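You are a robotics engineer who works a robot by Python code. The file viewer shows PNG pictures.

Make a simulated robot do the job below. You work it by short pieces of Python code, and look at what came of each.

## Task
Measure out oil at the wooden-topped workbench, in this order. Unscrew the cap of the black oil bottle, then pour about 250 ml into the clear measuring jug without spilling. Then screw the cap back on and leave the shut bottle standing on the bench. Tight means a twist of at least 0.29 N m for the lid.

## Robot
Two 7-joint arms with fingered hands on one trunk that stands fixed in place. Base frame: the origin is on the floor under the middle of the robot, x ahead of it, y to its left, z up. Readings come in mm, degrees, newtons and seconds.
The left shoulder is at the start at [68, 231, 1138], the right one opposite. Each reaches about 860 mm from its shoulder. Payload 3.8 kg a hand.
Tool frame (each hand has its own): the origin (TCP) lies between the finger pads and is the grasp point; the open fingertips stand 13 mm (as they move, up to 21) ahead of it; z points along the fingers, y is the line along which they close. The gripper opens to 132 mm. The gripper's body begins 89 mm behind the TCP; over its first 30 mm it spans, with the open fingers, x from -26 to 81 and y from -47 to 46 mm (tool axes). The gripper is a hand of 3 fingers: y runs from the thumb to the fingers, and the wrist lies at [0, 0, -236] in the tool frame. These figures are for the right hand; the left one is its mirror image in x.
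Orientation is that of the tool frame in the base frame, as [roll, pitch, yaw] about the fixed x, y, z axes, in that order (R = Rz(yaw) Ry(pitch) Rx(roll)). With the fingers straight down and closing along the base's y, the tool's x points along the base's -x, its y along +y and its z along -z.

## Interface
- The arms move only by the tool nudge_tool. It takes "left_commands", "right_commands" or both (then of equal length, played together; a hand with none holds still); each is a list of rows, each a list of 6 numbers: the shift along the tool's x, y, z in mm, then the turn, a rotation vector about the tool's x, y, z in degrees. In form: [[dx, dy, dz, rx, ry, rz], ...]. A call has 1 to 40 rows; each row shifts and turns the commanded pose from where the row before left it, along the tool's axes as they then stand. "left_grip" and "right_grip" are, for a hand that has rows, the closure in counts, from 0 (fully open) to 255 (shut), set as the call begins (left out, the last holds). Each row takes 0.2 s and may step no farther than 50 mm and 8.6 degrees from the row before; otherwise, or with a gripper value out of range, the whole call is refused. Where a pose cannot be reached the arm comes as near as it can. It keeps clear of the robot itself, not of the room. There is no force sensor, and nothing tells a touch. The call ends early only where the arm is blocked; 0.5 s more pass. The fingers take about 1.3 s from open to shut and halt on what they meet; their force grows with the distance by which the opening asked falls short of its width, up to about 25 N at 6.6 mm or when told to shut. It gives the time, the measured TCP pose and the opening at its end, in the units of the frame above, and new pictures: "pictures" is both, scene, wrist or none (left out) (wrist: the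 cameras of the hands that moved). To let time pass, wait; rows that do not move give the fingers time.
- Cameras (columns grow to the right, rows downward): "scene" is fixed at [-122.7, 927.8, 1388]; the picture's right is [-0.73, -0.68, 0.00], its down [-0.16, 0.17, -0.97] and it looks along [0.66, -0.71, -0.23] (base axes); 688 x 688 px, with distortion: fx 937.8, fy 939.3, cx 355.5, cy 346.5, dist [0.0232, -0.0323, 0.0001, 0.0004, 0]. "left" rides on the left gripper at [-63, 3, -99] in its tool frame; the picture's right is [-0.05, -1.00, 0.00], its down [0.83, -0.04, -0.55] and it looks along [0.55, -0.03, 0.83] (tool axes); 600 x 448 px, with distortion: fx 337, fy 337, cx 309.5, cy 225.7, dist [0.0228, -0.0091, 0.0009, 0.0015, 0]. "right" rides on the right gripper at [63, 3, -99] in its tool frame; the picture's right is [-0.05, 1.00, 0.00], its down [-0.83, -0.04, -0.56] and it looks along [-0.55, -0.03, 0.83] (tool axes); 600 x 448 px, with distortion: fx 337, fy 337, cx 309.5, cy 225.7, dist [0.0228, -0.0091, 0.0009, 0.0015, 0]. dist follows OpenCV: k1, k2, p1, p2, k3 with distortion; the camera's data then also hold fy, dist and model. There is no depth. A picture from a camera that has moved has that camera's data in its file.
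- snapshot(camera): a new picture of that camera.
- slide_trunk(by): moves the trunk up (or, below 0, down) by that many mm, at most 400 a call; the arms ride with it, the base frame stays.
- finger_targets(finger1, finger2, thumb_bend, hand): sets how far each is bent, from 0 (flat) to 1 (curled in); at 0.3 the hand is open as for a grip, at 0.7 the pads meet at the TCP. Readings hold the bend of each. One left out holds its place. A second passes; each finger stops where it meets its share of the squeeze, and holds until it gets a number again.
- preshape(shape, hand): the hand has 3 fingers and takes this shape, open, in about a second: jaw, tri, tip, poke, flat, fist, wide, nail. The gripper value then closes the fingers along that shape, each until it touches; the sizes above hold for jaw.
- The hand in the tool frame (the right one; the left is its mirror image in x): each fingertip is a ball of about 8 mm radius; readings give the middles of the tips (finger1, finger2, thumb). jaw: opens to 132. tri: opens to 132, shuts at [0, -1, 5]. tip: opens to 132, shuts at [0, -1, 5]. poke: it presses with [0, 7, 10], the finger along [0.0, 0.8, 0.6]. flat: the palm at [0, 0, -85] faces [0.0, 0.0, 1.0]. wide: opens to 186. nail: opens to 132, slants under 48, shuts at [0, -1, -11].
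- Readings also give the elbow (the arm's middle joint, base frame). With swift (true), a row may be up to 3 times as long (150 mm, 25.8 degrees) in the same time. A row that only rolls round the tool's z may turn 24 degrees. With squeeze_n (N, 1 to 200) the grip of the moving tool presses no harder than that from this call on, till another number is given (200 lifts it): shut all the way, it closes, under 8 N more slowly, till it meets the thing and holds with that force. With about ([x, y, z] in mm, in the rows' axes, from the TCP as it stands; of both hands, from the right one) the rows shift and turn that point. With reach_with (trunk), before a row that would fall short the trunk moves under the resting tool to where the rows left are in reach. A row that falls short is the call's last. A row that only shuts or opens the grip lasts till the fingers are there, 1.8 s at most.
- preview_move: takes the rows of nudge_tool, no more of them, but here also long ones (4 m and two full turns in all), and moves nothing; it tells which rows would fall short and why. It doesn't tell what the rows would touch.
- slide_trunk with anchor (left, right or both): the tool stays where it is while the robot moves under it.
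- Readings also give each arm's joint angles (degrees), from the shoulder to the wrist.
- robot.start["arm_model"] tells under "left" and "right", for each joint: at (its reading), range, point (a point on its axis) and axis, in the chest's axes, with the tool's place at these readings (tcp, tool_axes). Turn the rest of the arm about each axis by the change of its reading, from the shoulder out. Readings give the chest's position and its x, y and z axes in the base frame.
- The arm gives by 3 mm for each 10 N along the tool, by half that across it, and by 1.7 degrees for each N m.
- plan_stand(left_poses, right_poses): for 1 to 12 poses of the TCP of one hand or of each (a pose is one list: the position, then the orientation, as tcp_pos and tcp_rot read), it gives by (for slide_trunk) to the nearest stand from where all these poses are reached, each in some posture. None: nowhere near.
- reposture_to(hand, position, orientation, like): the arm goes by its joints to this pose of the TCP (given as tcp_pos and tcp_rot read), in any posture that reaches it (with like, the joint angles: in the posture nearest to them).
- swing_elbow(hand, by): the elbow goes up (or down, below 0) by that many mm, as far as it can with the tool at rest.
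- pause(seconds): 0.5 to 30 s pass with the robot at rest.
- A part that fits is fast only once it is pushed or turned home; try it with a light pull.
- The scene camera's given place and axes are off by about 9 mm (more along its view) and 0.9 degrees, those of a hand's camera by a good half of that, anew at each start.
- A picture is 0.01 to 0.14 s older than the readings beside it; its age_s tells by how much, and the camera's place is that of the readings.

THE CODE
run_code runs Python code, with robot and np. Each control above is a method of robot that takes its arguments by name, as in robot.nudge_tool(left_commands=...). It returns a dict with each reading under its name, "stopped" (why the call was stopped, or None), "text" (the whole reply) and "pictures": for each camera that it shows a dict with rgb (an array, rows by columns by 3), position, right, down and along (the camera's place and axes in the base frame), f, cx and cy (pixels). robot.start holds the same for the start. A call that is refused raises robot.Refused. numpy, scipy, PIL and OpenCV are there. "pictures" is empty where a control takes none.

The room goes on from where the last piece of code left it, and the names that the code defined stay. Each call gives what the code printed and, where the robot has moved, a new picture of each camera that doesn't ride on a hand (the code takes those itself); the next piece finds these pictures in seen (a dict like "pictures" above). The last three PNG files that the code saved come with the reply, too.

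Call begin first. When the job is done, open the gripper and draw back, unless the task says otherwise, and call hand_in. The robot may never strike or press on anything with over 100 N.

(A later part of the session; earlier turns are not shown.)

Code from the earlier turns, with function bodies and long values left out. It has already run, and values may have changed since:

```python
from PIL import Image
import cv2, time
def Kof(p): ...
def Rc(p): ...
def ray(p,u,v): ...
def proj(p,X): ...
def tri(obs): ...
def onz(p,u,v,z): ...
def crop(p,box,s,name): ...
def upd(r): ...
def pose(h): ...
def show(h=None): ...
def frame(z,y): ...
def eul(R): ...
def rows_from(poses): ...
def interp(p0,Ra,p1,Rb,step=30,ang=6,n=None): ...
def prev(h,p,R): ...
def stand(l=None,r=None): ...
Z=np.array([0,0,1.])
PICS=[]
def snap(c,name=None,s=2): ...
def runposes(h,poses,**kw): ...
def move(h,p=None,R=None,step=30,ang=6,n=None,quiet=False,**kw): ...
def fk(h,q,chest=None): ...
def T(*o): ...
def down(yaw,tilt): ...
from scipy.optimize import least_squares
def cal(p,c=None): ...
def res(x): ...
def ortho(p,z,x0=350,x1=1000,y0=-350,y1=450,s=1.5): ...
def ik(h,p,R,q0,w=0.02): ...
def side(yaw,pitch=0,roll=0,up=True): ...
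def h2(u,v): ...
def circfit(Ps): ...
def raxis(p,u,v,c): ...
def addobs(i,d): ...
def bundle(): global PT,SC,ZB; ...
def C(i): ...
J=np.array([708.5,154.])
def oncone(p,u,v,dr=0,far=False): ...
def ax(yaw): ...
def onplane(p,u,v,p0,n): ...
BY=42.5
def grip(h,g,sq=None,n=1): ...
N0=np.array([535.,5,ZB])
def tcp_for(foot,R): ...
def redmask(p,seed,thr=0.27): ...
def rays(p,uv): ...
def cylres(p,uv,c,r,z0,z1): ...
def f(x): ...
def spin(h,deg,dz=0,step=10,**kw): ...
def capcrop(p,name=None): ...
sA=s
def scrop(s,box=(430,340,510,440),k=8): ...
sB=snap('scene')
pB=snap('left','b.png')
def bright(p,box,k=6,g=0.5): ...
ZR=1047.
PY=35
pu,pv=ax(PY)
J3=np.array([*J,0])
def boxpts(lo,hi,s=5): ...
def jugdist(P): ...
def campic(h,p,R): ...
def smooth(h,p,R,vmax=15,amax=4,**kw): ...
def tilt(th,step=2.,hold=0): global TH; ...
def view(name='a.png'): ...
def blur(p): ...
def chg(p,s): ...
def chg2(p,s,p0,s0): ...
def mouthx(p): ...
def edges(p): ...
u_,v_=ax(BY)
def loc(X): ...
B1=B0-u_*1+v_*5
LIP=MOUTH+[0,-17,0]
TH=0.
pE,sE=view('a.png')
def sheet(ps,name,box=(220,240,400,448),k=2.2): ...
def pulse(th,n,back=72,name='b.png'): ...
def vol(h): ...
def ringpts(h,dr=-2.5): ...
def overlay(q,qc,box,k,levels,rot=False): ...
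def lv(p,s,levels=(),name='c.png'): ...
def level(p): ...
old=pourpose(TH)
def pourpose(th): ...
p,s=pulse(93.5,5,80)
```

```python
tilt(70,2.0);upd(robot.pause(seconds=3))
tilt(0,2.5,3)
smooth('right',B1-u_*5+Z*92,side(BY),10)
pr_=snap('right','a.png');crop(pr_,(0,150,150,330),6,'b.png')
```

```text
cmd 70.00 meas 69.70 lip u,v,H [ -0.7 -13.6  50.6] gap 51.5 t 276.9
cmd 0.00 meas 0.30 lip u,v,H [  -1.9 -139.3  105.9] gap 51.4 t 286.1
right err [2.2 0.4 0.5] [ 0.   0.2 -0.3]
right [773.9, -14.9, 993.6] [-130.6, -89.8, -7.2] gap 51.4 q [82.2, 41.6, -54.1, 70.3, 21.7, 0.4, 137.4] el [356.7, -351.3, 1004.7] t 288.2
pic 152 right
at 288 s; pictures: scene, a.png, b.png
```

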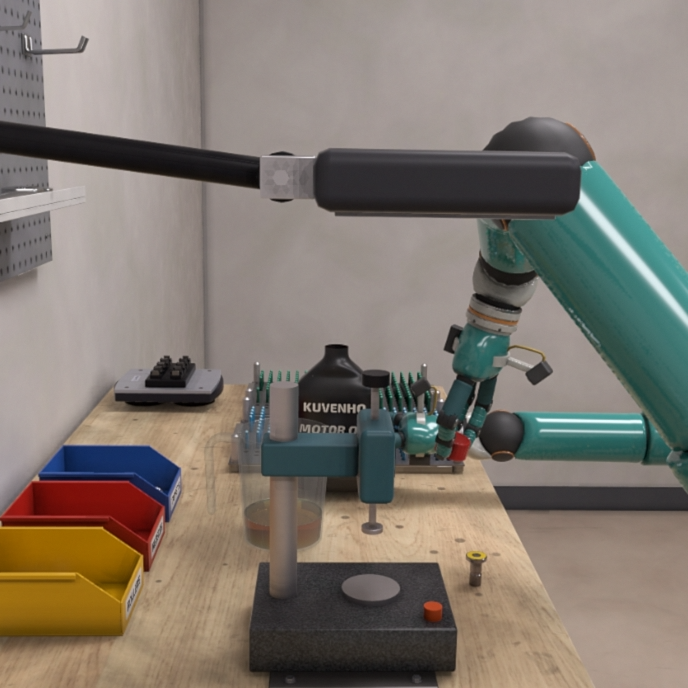

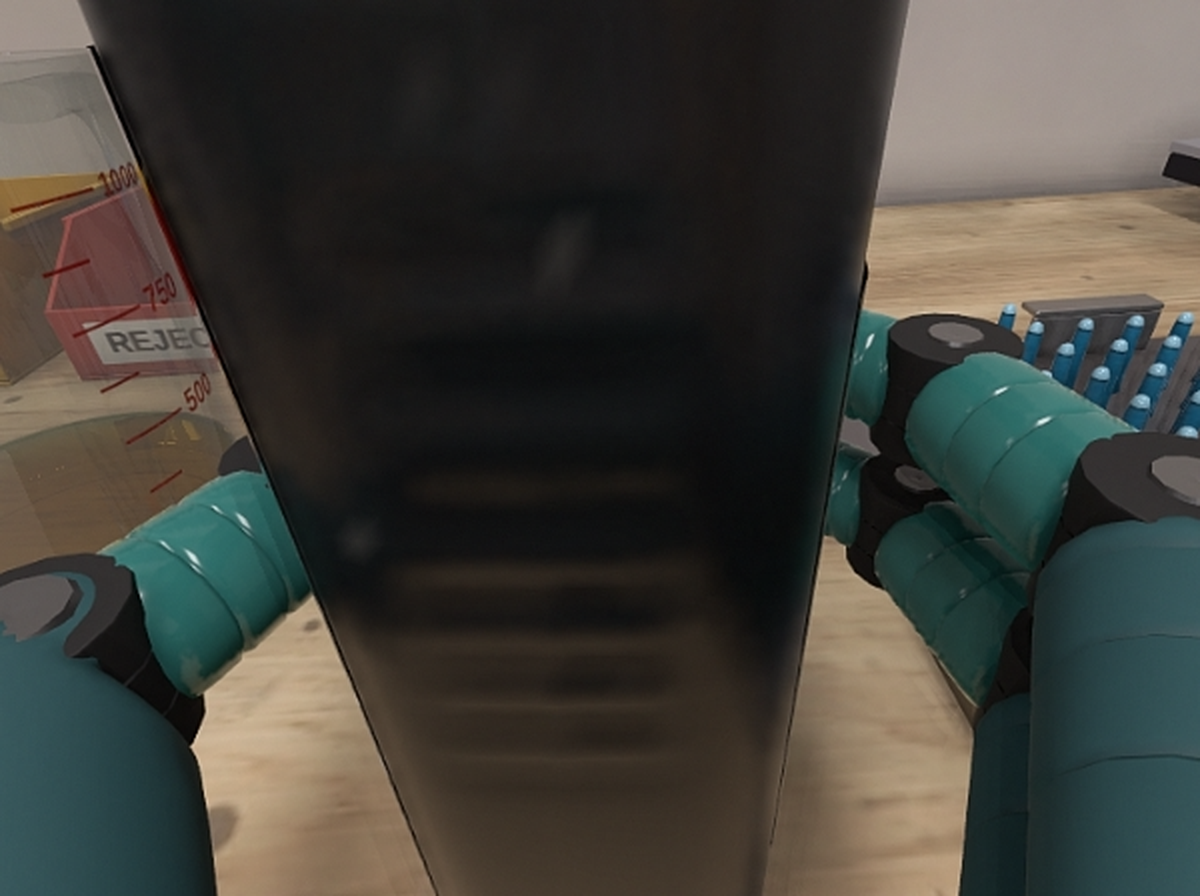

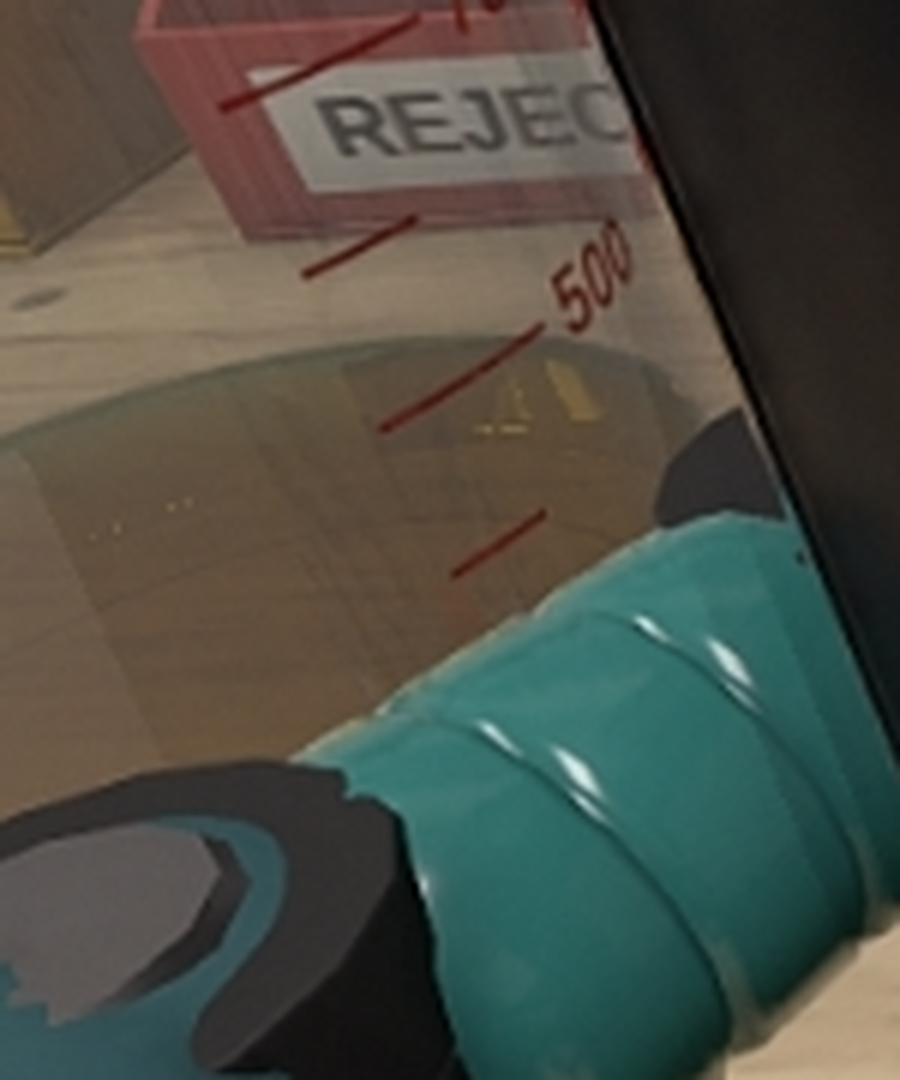

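```python
smooth('right',B1-u_*50+Z*90,side(BY),10)
pr_=snap('right');uv=proj(cal(pr_),[726,104.5,937])[0];print(uv)
crop(pr_,(int(uv[0]-70),int(uv[1]-60),int(uv[0]+50),int(uv[1]+50)),9,'b.png')
```

```text
right err [-2.9  1.1  0.1] [ 0.2 -0.1 -0. ]
right [735.6, -44.6, 991.2] [-21.5, -89.8, -116.0] gap 51.4 q [74.7, 47.7, -48.9, 82.3, 21.4, -2.4, 135.9] el [328.0, -391.4, 994.1] t 290.1
pic 153 right
[129.3 217.3]
at 290 s; pictures: scene, b.png
```

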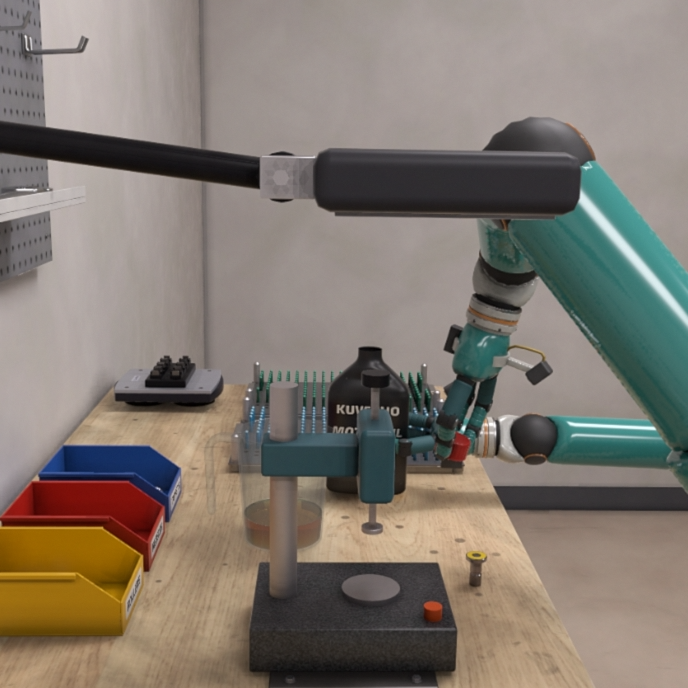

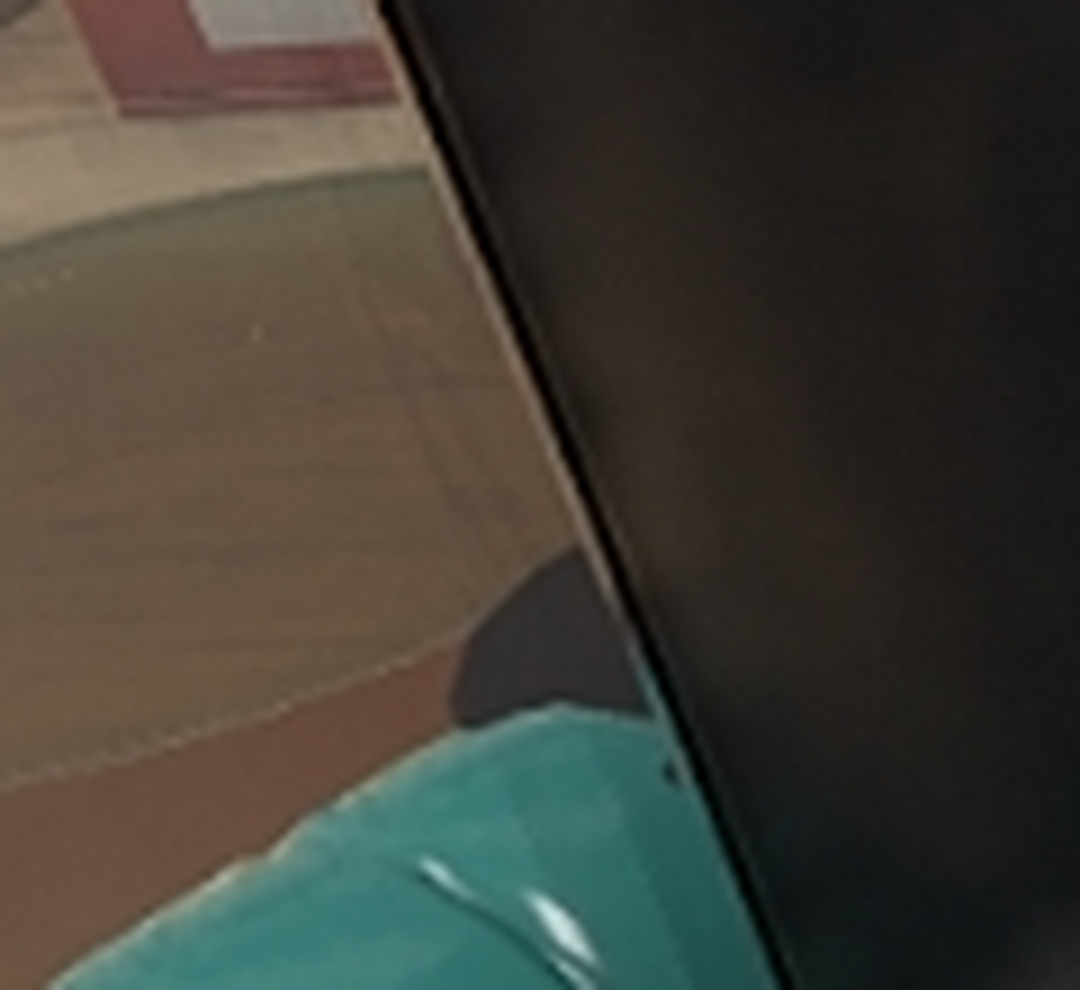

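```python
smooth('right',B1-u_*45+Z*90,side(BY-9),10)
pr_=snap('right');uv=proj(cal(pr_),[726,104.5,937])[0];print(uv)
crop(pr_,(int(max(0,uv[0]-50)),int(uv[1]-60),int(uv[0]+70),int(uv[1]+50)),9,'b.png')
```

```text
right err [ 0.8 -0.2  0.2] [-0.3 -0.2  0.1]
right [743.0, -42.5, 991.3] [93.8, -89.6, 119.8] gap 51.4 q [68.6, 39.1, -36.7, 85.8, 12.5, -16.3, 132.2] el [321.7, -368.0, 947.6] t 291.2
pic 154 right
[ 85. 239.]
at 291 s; pictures: scene, b.png
```

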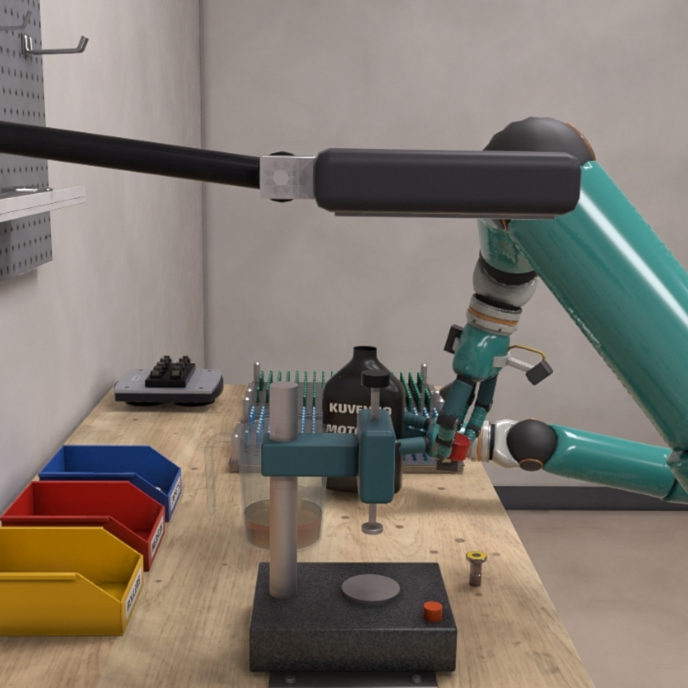

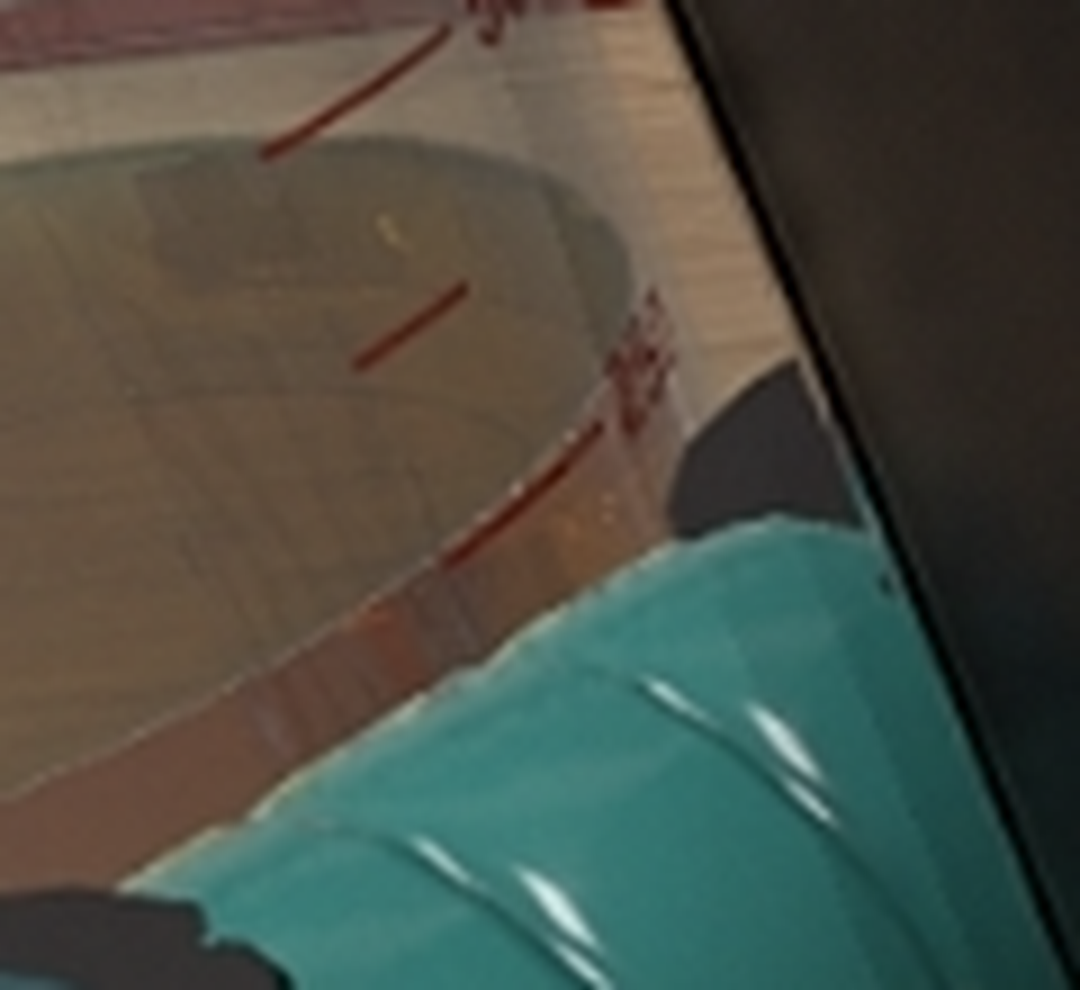

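```python
move('left',[470,85,1150],down(195,-12),step=20)
move('left',[430,90,1220],down(190,-8),step=20)
Rn=side(BY)
smooth('right',[720,-40,1010],side(BY-4),10)
smooth('right',tcp_for(N0+Z*28,Rn),Rn,16)
smooth('right',tcp_for(N0+Z*1.0,Rn),Rn,5)
s=snap('scene');Image.fromarray(np.hstack([scrop(sB,(400,360,580,570),4),scrop(s,(400,360,580,570),4)])).save('a.png')
```

```text
left err [-0.3  1.9 -0.3] [ 0.1 -0.3  0.1]
left [469.7, 86.9, 1149.7] [-180.0, -12.3, 15.1] gap 30.7 q [164.2, 55.4, -110.8, 96.7, -53.3, 82.9, 167.6] el [259.6, 324.3, 1381.1] t 292.6
left err [-1.7 -1.7  0.1] [-0.1  0.1  0.2]
left [428.3, 88.3, 1220.1] [179.9, -7.9, 10.2] gap 30.7 q [165.8, 57.4, -102.2, 90.2, -47.4, 96.1, 162.0] el [248.8, 332.4, 1389.3] t 294.1
right err [-0.2  0.   0.6] [ 0.2 -0.3  0. ]
right [719.8, -40.0, 1010.6] [6.1, -89.7, -147.6] gap 51.4 q [70.0, 45.1, -40.0, 91.1, 18.9, -14.6, 132.6] el [320.6, -391.7, 965.4] t 295.3
right err [ 0.9 -1.2  0. ] [-0.3  0.3  0.1]
right [533.2, -0.4, 1009.1] [173.6, -89.6, 49.0] gap 51.4 q [50.7, 43.0, -33.8, 129.5, 6.2, -37.9, 134.6] el [246.9, -412.9, 896.0] t 299.4
right err [-1.   0.8 -0.3] [ 0.1 -0.2 -0. ]
right [531.3, 1.6, 981.8] [15.0, -89.8, -152.5] gap 51.4 q [46.8, 41.1, -34.5, 127.5, 2.4, -33.6, 133.9] el [229.3, -407.1, 881.9] t 301.3
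pic 155 scene
at 301 s; pictures: scene, a.png
```

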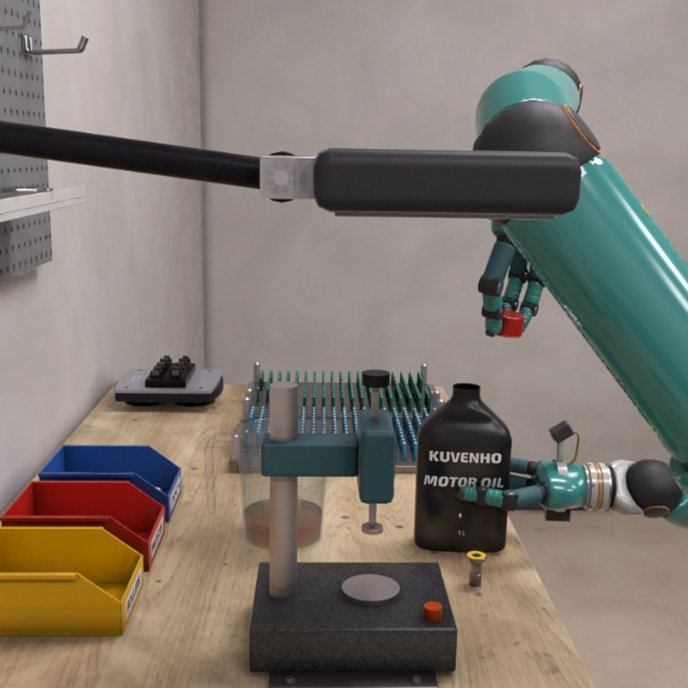

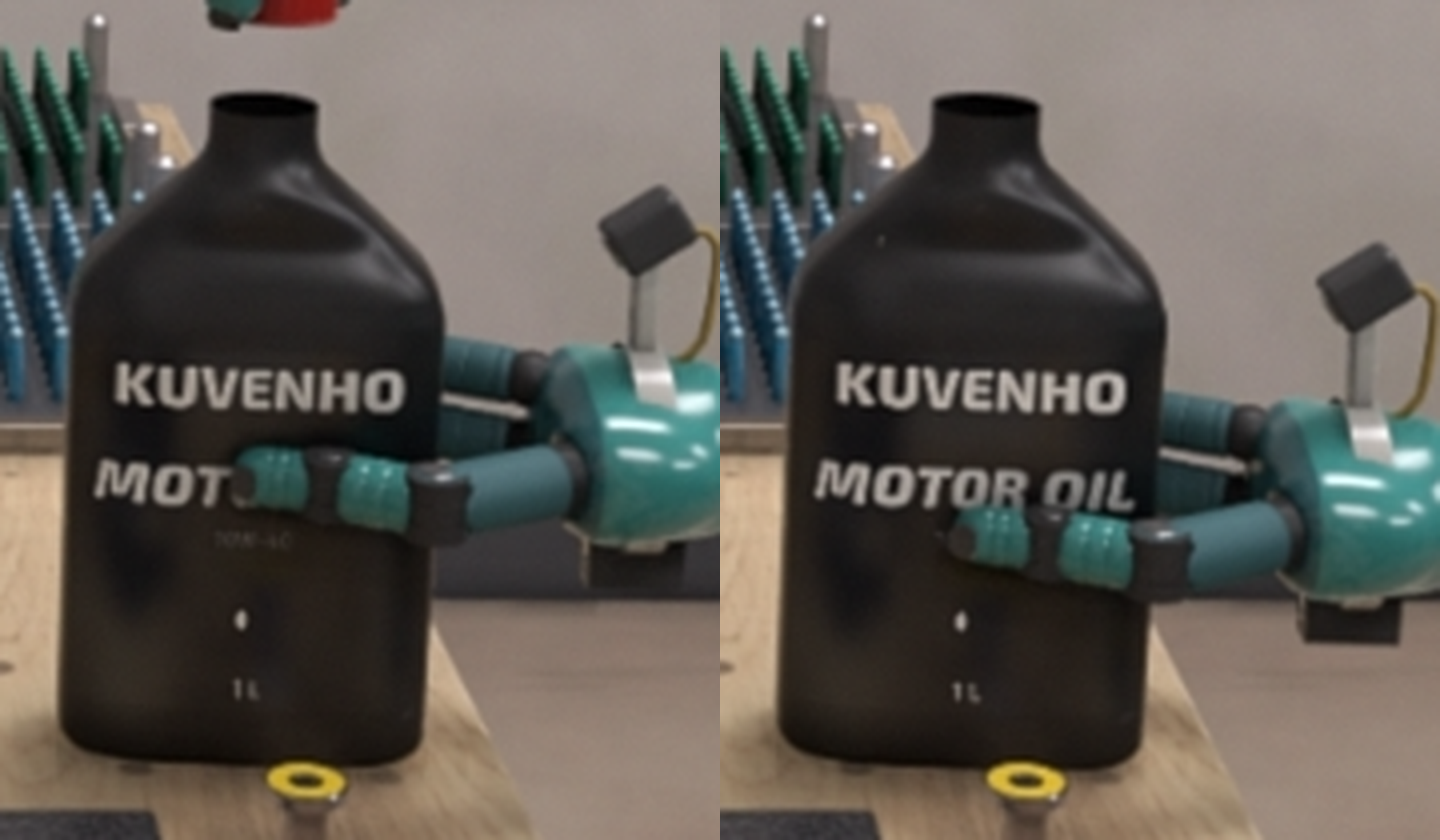

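```python
upd(robot.nudge_tool(right_commands=[[-0.8,0,0,0,0,0],[0]*6]))
grip('right',255,5,2);grip('right',110,200,2)
upd(robot.nudge_tool(right_commands=[[8,0,0,0,0,0]]*3))
grip('right',255,6,1); grip('right',255,6,2); grip('right',255,200,3);show('right')
G2=pose('right')
move('left',[520,40,1215],down(190.4,0),step=20)
move('left',[560,10,1175],down(190.4,0),step=12)
pM=snap('left');s=snap('scene')
Image.fromarray(np.hstack([bright(pB,(240,0,400,160),5),bright(pM,(240,0,400,160),5)])).save('b.png')
Image.fromarray(np.hstack([scrop(sB,(430,320,510,420),8),scrop(s,(430,320,510,420),8)])).save('a.png')
```

```text
right gap 51.7 [0.55, 0.55, 0.53] [[12.7, 32.7, 5.3], [-12.7, 32.9, 4.5], [0.1, -36.6, 4.0]]
right gap 75.8 [0.47, 0.47, 0.48] [[12.2, 46.2, 6.5], [-12.3, 45.5, 5.0], [-0.4, -46.1, 3.5]]
right gap 53.9 [0.54, 0.54, 0.53] [[12.1, 35.2, 5.0], [-12.0, 34.3, 4.5], [-0.1, -36.2, 3.8]]
right gap 53.8 [0.54, 0.54, 0.53] [[11.7, 33.6, 5.3], [-12.0, 34.3, 4.5], [-0.1, -36.2, 3.8]]
right gap 52.1 [0.55, 0.55, 0.54] [[12.5, 33.2, 4.5], [-11.8, 33.2, 4.8], [-0.1, -34.5, 4.2]]
right [532.1, 2.3, 1004.6] [14.8, -89.8, -152.3] gap 52.1 q [49.8, 42.5, -34.0, 129.2, 4.8, -36.8, 134.9] el [239.7, -411.3, 893.6] t 308.2
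left err [ 0.4  0.1 -2.1] [-0.1  0.1 -0.2]
left [520.4, 40.1, 1212.9] [179.9, 0.1, 10.2] gap 30.2 q [154.3, 37.6, -102.0, 52.8, -46.6, 105.5, 146.7] el [312.4, 230.0, 1352.0] t 309.9
left err [ 0.3 -0.1  1.3] [-0.1  0.1 -0.2]
left [560.3, 9.9, 1176.3] [179.9, 0.1, 10.2] gap 30.2 q [148.8, 27.7, -102.7, 38.7, -48.7, 104.9, 141.5] el [333.7, 183.2, 1316.7] t 311.5
pic 156 left
pic 157 scene
at 312 s; pictures: scene, b.png, a.png
```

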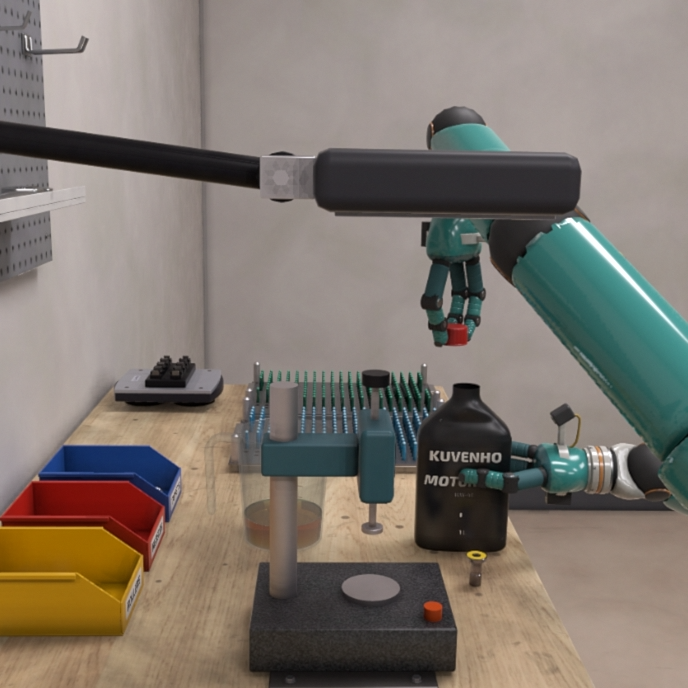

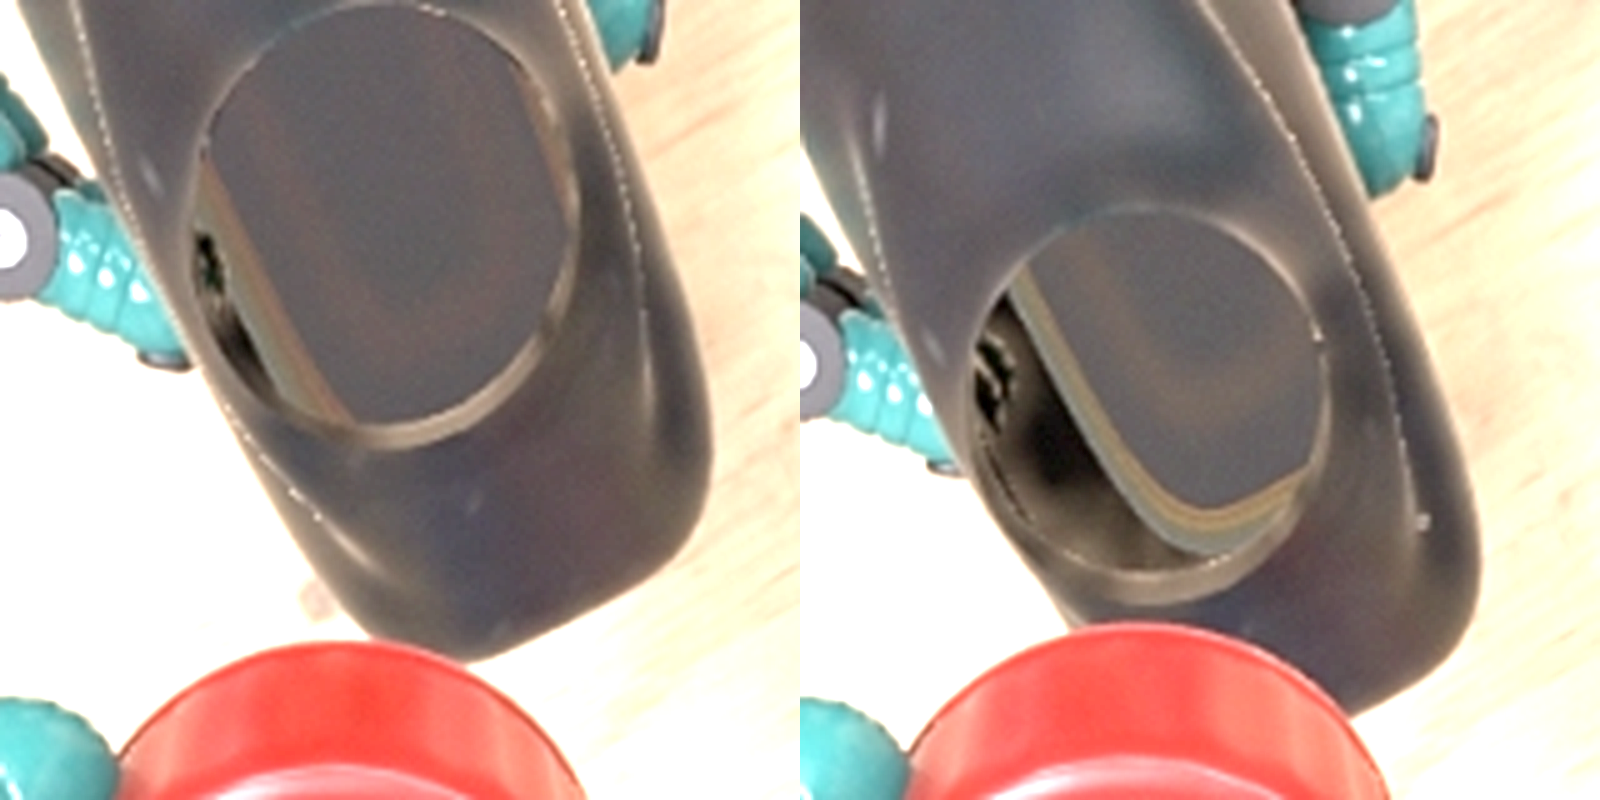

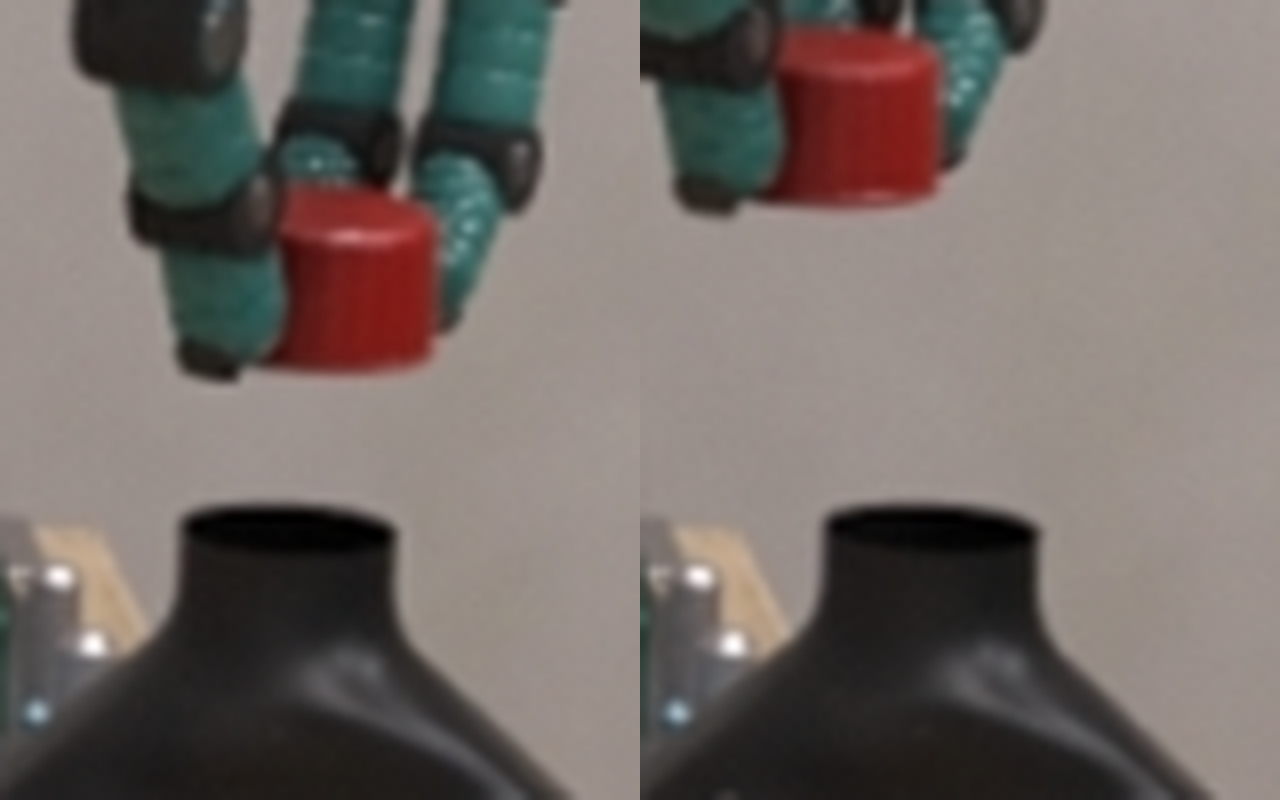

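```python
def c5(u,v,x0): return (x0+(u+.5)/5-.5,(v+.5)/5-.5)
for pp_,pts in [(pB,[(190,245),(578,215),(385,2),(375,450)]),(pM,[(968-800,420),(1330-800,375),(1148-800,206),(1150-800,604)])]:
    print(circfit([onz(cal(pp_),*c5(*q,240),1110) for q in pts]))
def toolcam(q):
    q=dict(q);q['position']=np.array([-63.,3,-99])*[1,-1,-1];M=np.array([[-.052,-.9986,0],[.83,-.044,-.555],[.555,-.03,.832]])*[1,-1,-1]
    q['right'],q['down'],q['along']=M;return cal(q)
def capfit(q):
    uv=redmask(q,(308,200))[::5];qc=toolcam(q)
    keep=~(((uv[:,0]<268)&(uv[:,1]<175))|((uv[:,0]>355)&(uv[:,1]>170)&(uv[:,1]<215)));uv=uv[keep]
    s=least_squares(lambda x:cylres(qc,uv,x[:2],20,x[2]-20,x[2]),[0,0,5],loss='soft_l1',f_scale=.2)
    s2=least_squares(lambda x:cylres(qc,uv,x[:2],20,5-20,5),[0,0],loss='soft_l1',f_scale=.2)
    return s.x.round(2).tolist(),s2.x.round(2).tolist(),np.median(np.abs(s.fun)).round(2)
for i in (22,25,27,29,31,51,106,150,156): print(i,capfit(PICS[i]))
Image.fromarray(np.hstack([capcrop(PICS[29]),capcrop(pM)])).save('c.png')
```

```text
(array([533.8,   5.6]), np.float64(17.04342085114953))
(array([534.5,   4.7]), np.float64(17.247662398870837))
22 ([-3.26, 0.54, 4.45], [-3.57, 0.53], np.float64(0.15))
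25 ([-3.0, 0.35, 4.09], [-3.47, 0.37], np.float64(0.13))
27 ([-3.06, 0.46, 4.06], [-3.54, 0.49], np.float64(0.13))
29 ([-3.19, 0.53, 4.21], [-3.61, 0.56], np.float64(0.13))
31 ([-2.59, 0.41, 3.48], [-3.45, 0.59], np.float64(0.12))
51 ([-2.76, 0.63, 3.76], [-3.41, 0.75], np.float64(0.12))
106 ([-3.26, 0.59, 3.68], [-3.95, 0.69], np.float64(0.12))
150 ([-3.39, 0.52, 3.88], [-3.96, 0.56], np.float64(0.16))
156 ([-3.91, 0.24, 3.86], [-4.54, 0.32], np.float64(0.16))
at 312 s; pictures: c.png
```

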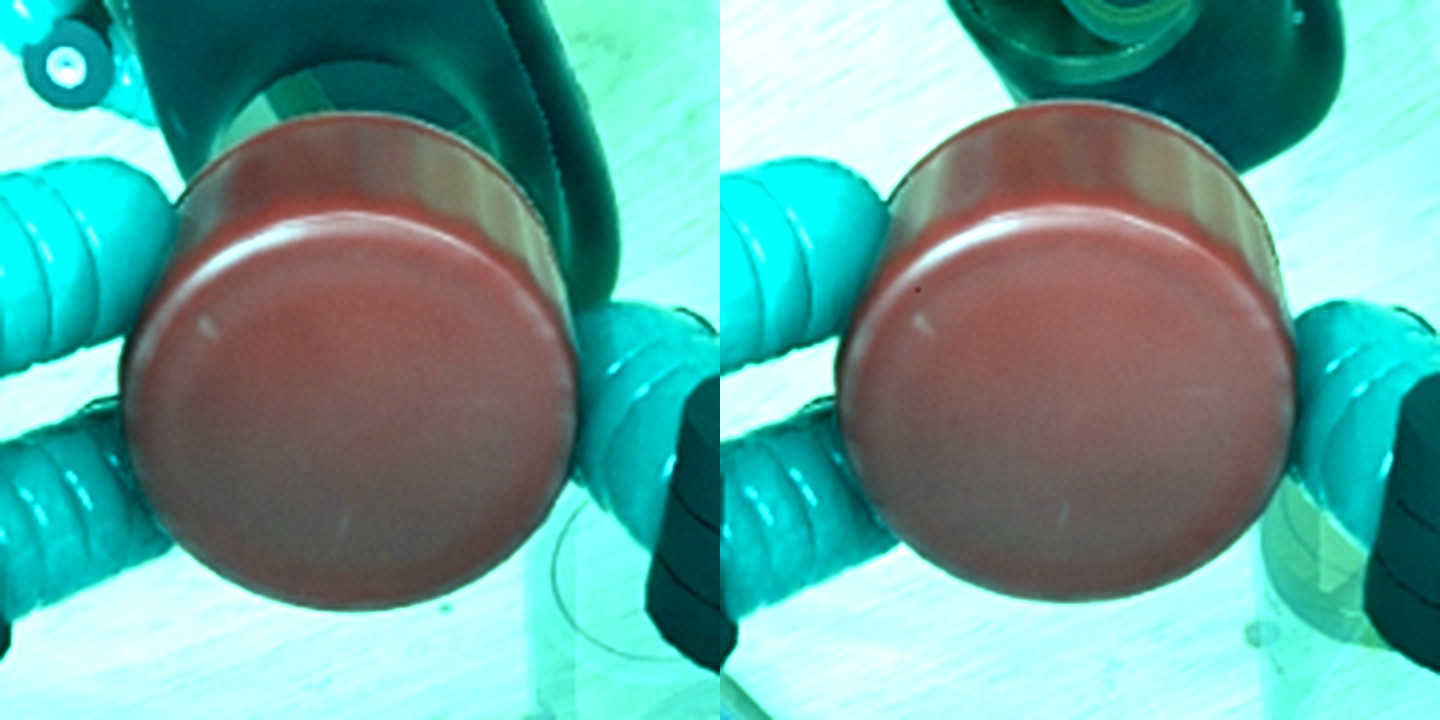

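```python
def capworld(q):
    uv=redmask(q,(308,200))[::5];qc=cal(q)
    keep=~(((uv[:,0]<268)&(uv[:,1]<175))|((uv[:,0]>355)&(uv[:,1]>170)&(uv[:,1]<215)));uv=uv[keep];t=q['tcp'][0]
    return least_squares(lambda x:cylres(qc,uv,x[:2],20,x[2]-20,x[2]),t+[0,0,4],loss='soft_l1',f_scale=.2).x
for i in (20,22,23,24,25,27,29,31,156): print(i,capworld(PICS[i]),PICS[i]['tcp'][0])
cw=capworld(pM);d=np.array([534.5,4.7,1150])-cw;print(d)
def shift(h,d,step=5,**kw):
    d=np.array(d,float);n=max(1,int(np.ceil(np.linalg.norm(d)/step)));row=[float(a) for a in pose(h)[1].inv().apply(d)/n]+[0,0,0]
    r=upd(robot.nudge_tool(**{h+'_commands':[row]*n},**kw));show(h);return r
shift('left',[d[0],d[1],0]);shift('left',[0,0,d[2]])
pN=snap('left');s=snap('scene');print(capworld(pN))
Image.fromarray(bright(pN,(220,60,400,280),4)).save('b.png')
Image.fromarray(np.hstack([scrop(PICS[21],(430,330,510,420),8),scrop(s,(430,330,510,420),8)])).save('a.png')
```

```text
20 [ 535.9    4.1 1123.7] [ 535.5    6.4 1118.7]
22 [ 536.6    3.5 1123.9] [ 535.7    6.4 1118.2]
23 [ 537.     4.1 1124.3] [ 534.1    6.7 1119. ]
24 [ 538.3    7.9 1125.5] [ 535.4    5.6 1120.7]
25 [ 534.6    6.9 1128. ] [ 535.5    6.6 1122. ]
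27 [ 534.2    5.4 1130.8] [ 535.3    6.4 1126.6]
29 [ 533.5    5.6 1159.8] [ 534.6    6.3 1154.9]
31 [ 573.3   11.6 1177.8] [ 575.4   12.4 1175.1]
156 [ 557.5    9.5 1181.7] [ 560.3    9.9 1176.3]
[-23.   -4.8 -31.7]
left [536.1, 6.1, 1176.3] [179.9, 0.0, 10.1] gap 30.2 q [150.9, 32.1, -101.9, 49.9, -47.6, 101.7, 147.6] el [326.2, 204.9, 1331.1] t 312.8
left [538.0, 4.9, 1146.3] [179.9, 0.0, 10.2] gap 30.2 q [149.1, 34.2, -102.2, 56.7, -48.3, 96.9, 150.2] el [331.7, 214.3, 1326.7] t 314.7
pic 158 left
pic 159 scene
[ 535.4    3.5 1150.3]
at 315 s; pictures: scene, b.png, a.png
```

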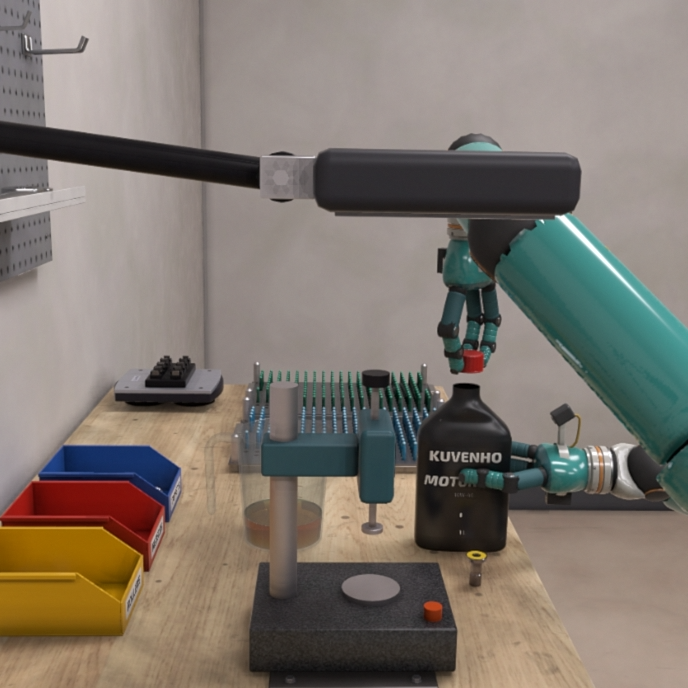

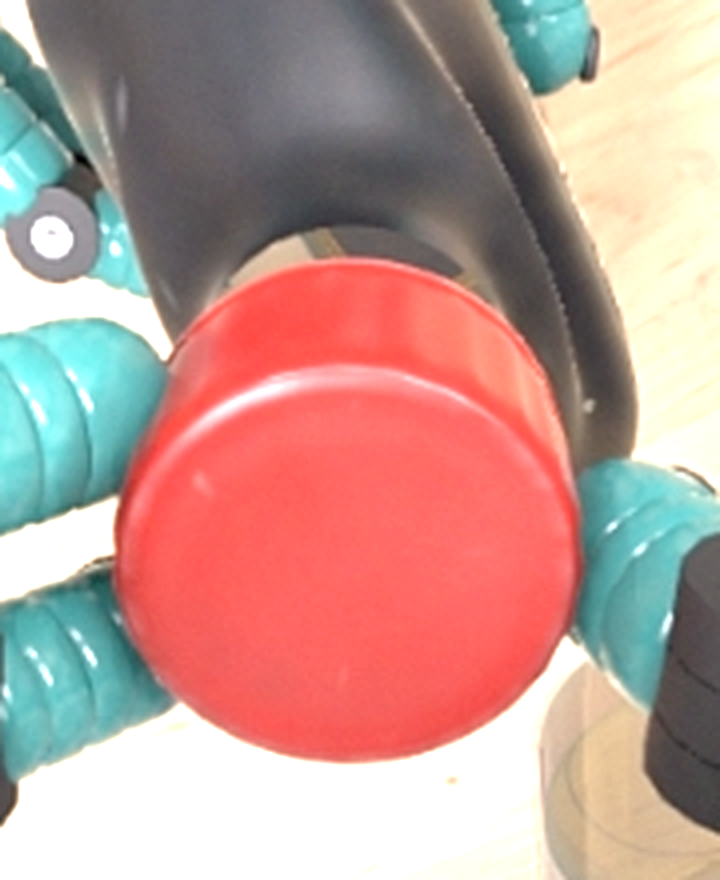

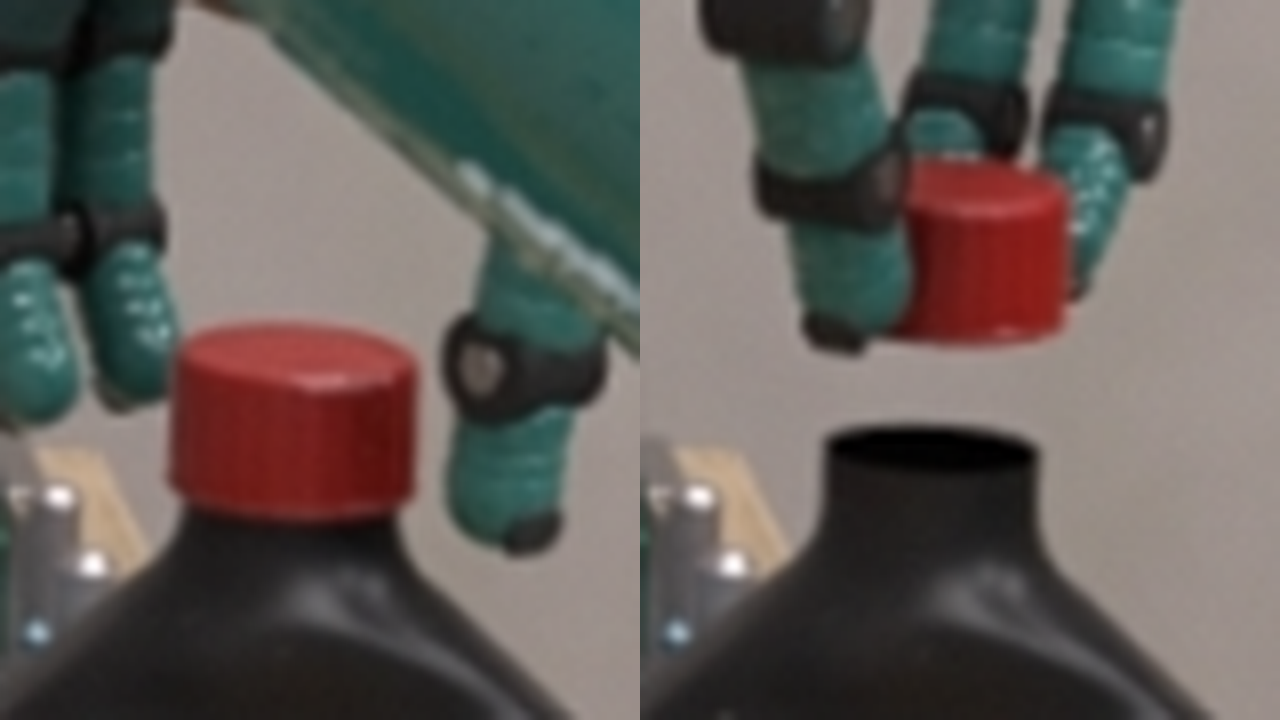

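```python
def ovl(q,name):
    cw=capworld(q);box=(250,90,370,190);im=bright(q,box,9).copy();a=np.linspace(0,2*np.pi,60)
    for r,z,col in[(17,1110,(0,255,0)),(20,cw[2]-20,(0,0,255))]:
        for x in (proj(cal(q),np.c_[cw[0]+r*np.cos(a),cw[1]+r*np.sin(a),a*0+z])-box[:2]+.5)*9-.5: cv2.circle(im,(int(x[0]),int(x[1])),2,col,-1)
    Image.fromarray(im).save(name)
ovl(pN,'a.png')
```

```text
at 315 s; pictures: a.png
```

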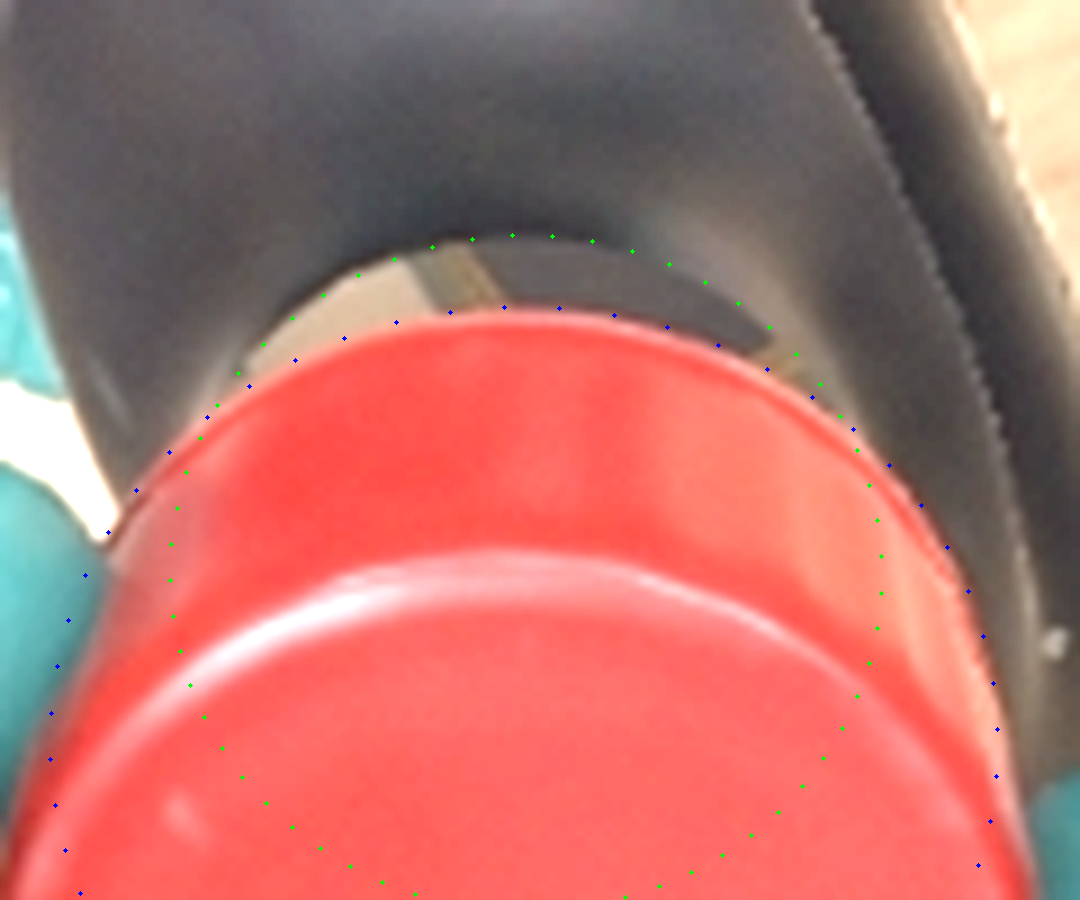

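```python
shift('left',[0,0,-15],4);q1=snap('left');print(capfit(q1),capworld(q1))
shift('left',[0,0,-5],2);q2=snap('left');print(capfit(q2),capworld(q2))
shift('left',[0,0,-4],1);q3=snap('left');print(capfit(q3),capworld(q3));show('right')
s=snap('scene');Image.fromarray(np.hstack([scrop(sA),scrop(s)])).save('a.png')
Image.fromarray(np.hstack([capcrop(pN),capcrop(q3)])).save('c.png')
```

```text
left [537.5, 6.3, 1130.7] [179.9, 0.0, 10.2] gap 30.2 q [148.3, 35.0, -102.4, 59.7, -48.7, 94.7, 151.3] el [334.3, 219.8, 1324.8] t 315.9
pic 160 left
([-4.17, 0.26, 4.17], [-4.59, 0.27], np.float64(0.11)) [ 534.5    5.2 1135.4]
left [536.1, 5.9, 1125.1] [179.9, 0.0, 10.2] gap 30.4 q [148.0, 35.3, -102.5, 60.7, -48.9, 93.9, 151.7] el [335.9, 223.8, 1319.0] t 316.7
pic 161 left
([-4.09, 0.4, 4.08], [-4.56, 0.41], np.float64(0.12)) [ 533.5    4.9 1131.3]
left [537.6, 4.7, 1122.5] [179.9, 0.0, 10.2] gap 30.6 q [147.7, 35.4, -102.6, 61.3, -49.1, 93.4, 151.9] el [335.8, 222.9, 1321.6] t 317.7
pic 162 left
([-4.09, 0.44, 4.15], [-4.52, 0.44], np.float64(0.12)) [ 534.9    4.2 1126.1]
right [532.0, 2.1, 1004.6] [28.3, -89.9, -166.1] gap 52.1 q [49.8, 42.5, -34.0, 129.2, 4.8, -36.8, 134.8] el [239.7, -411.3, 893.6] t 317.7
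pic 163 scene
at 318 s; pictures: scene, a.png, c.png
```

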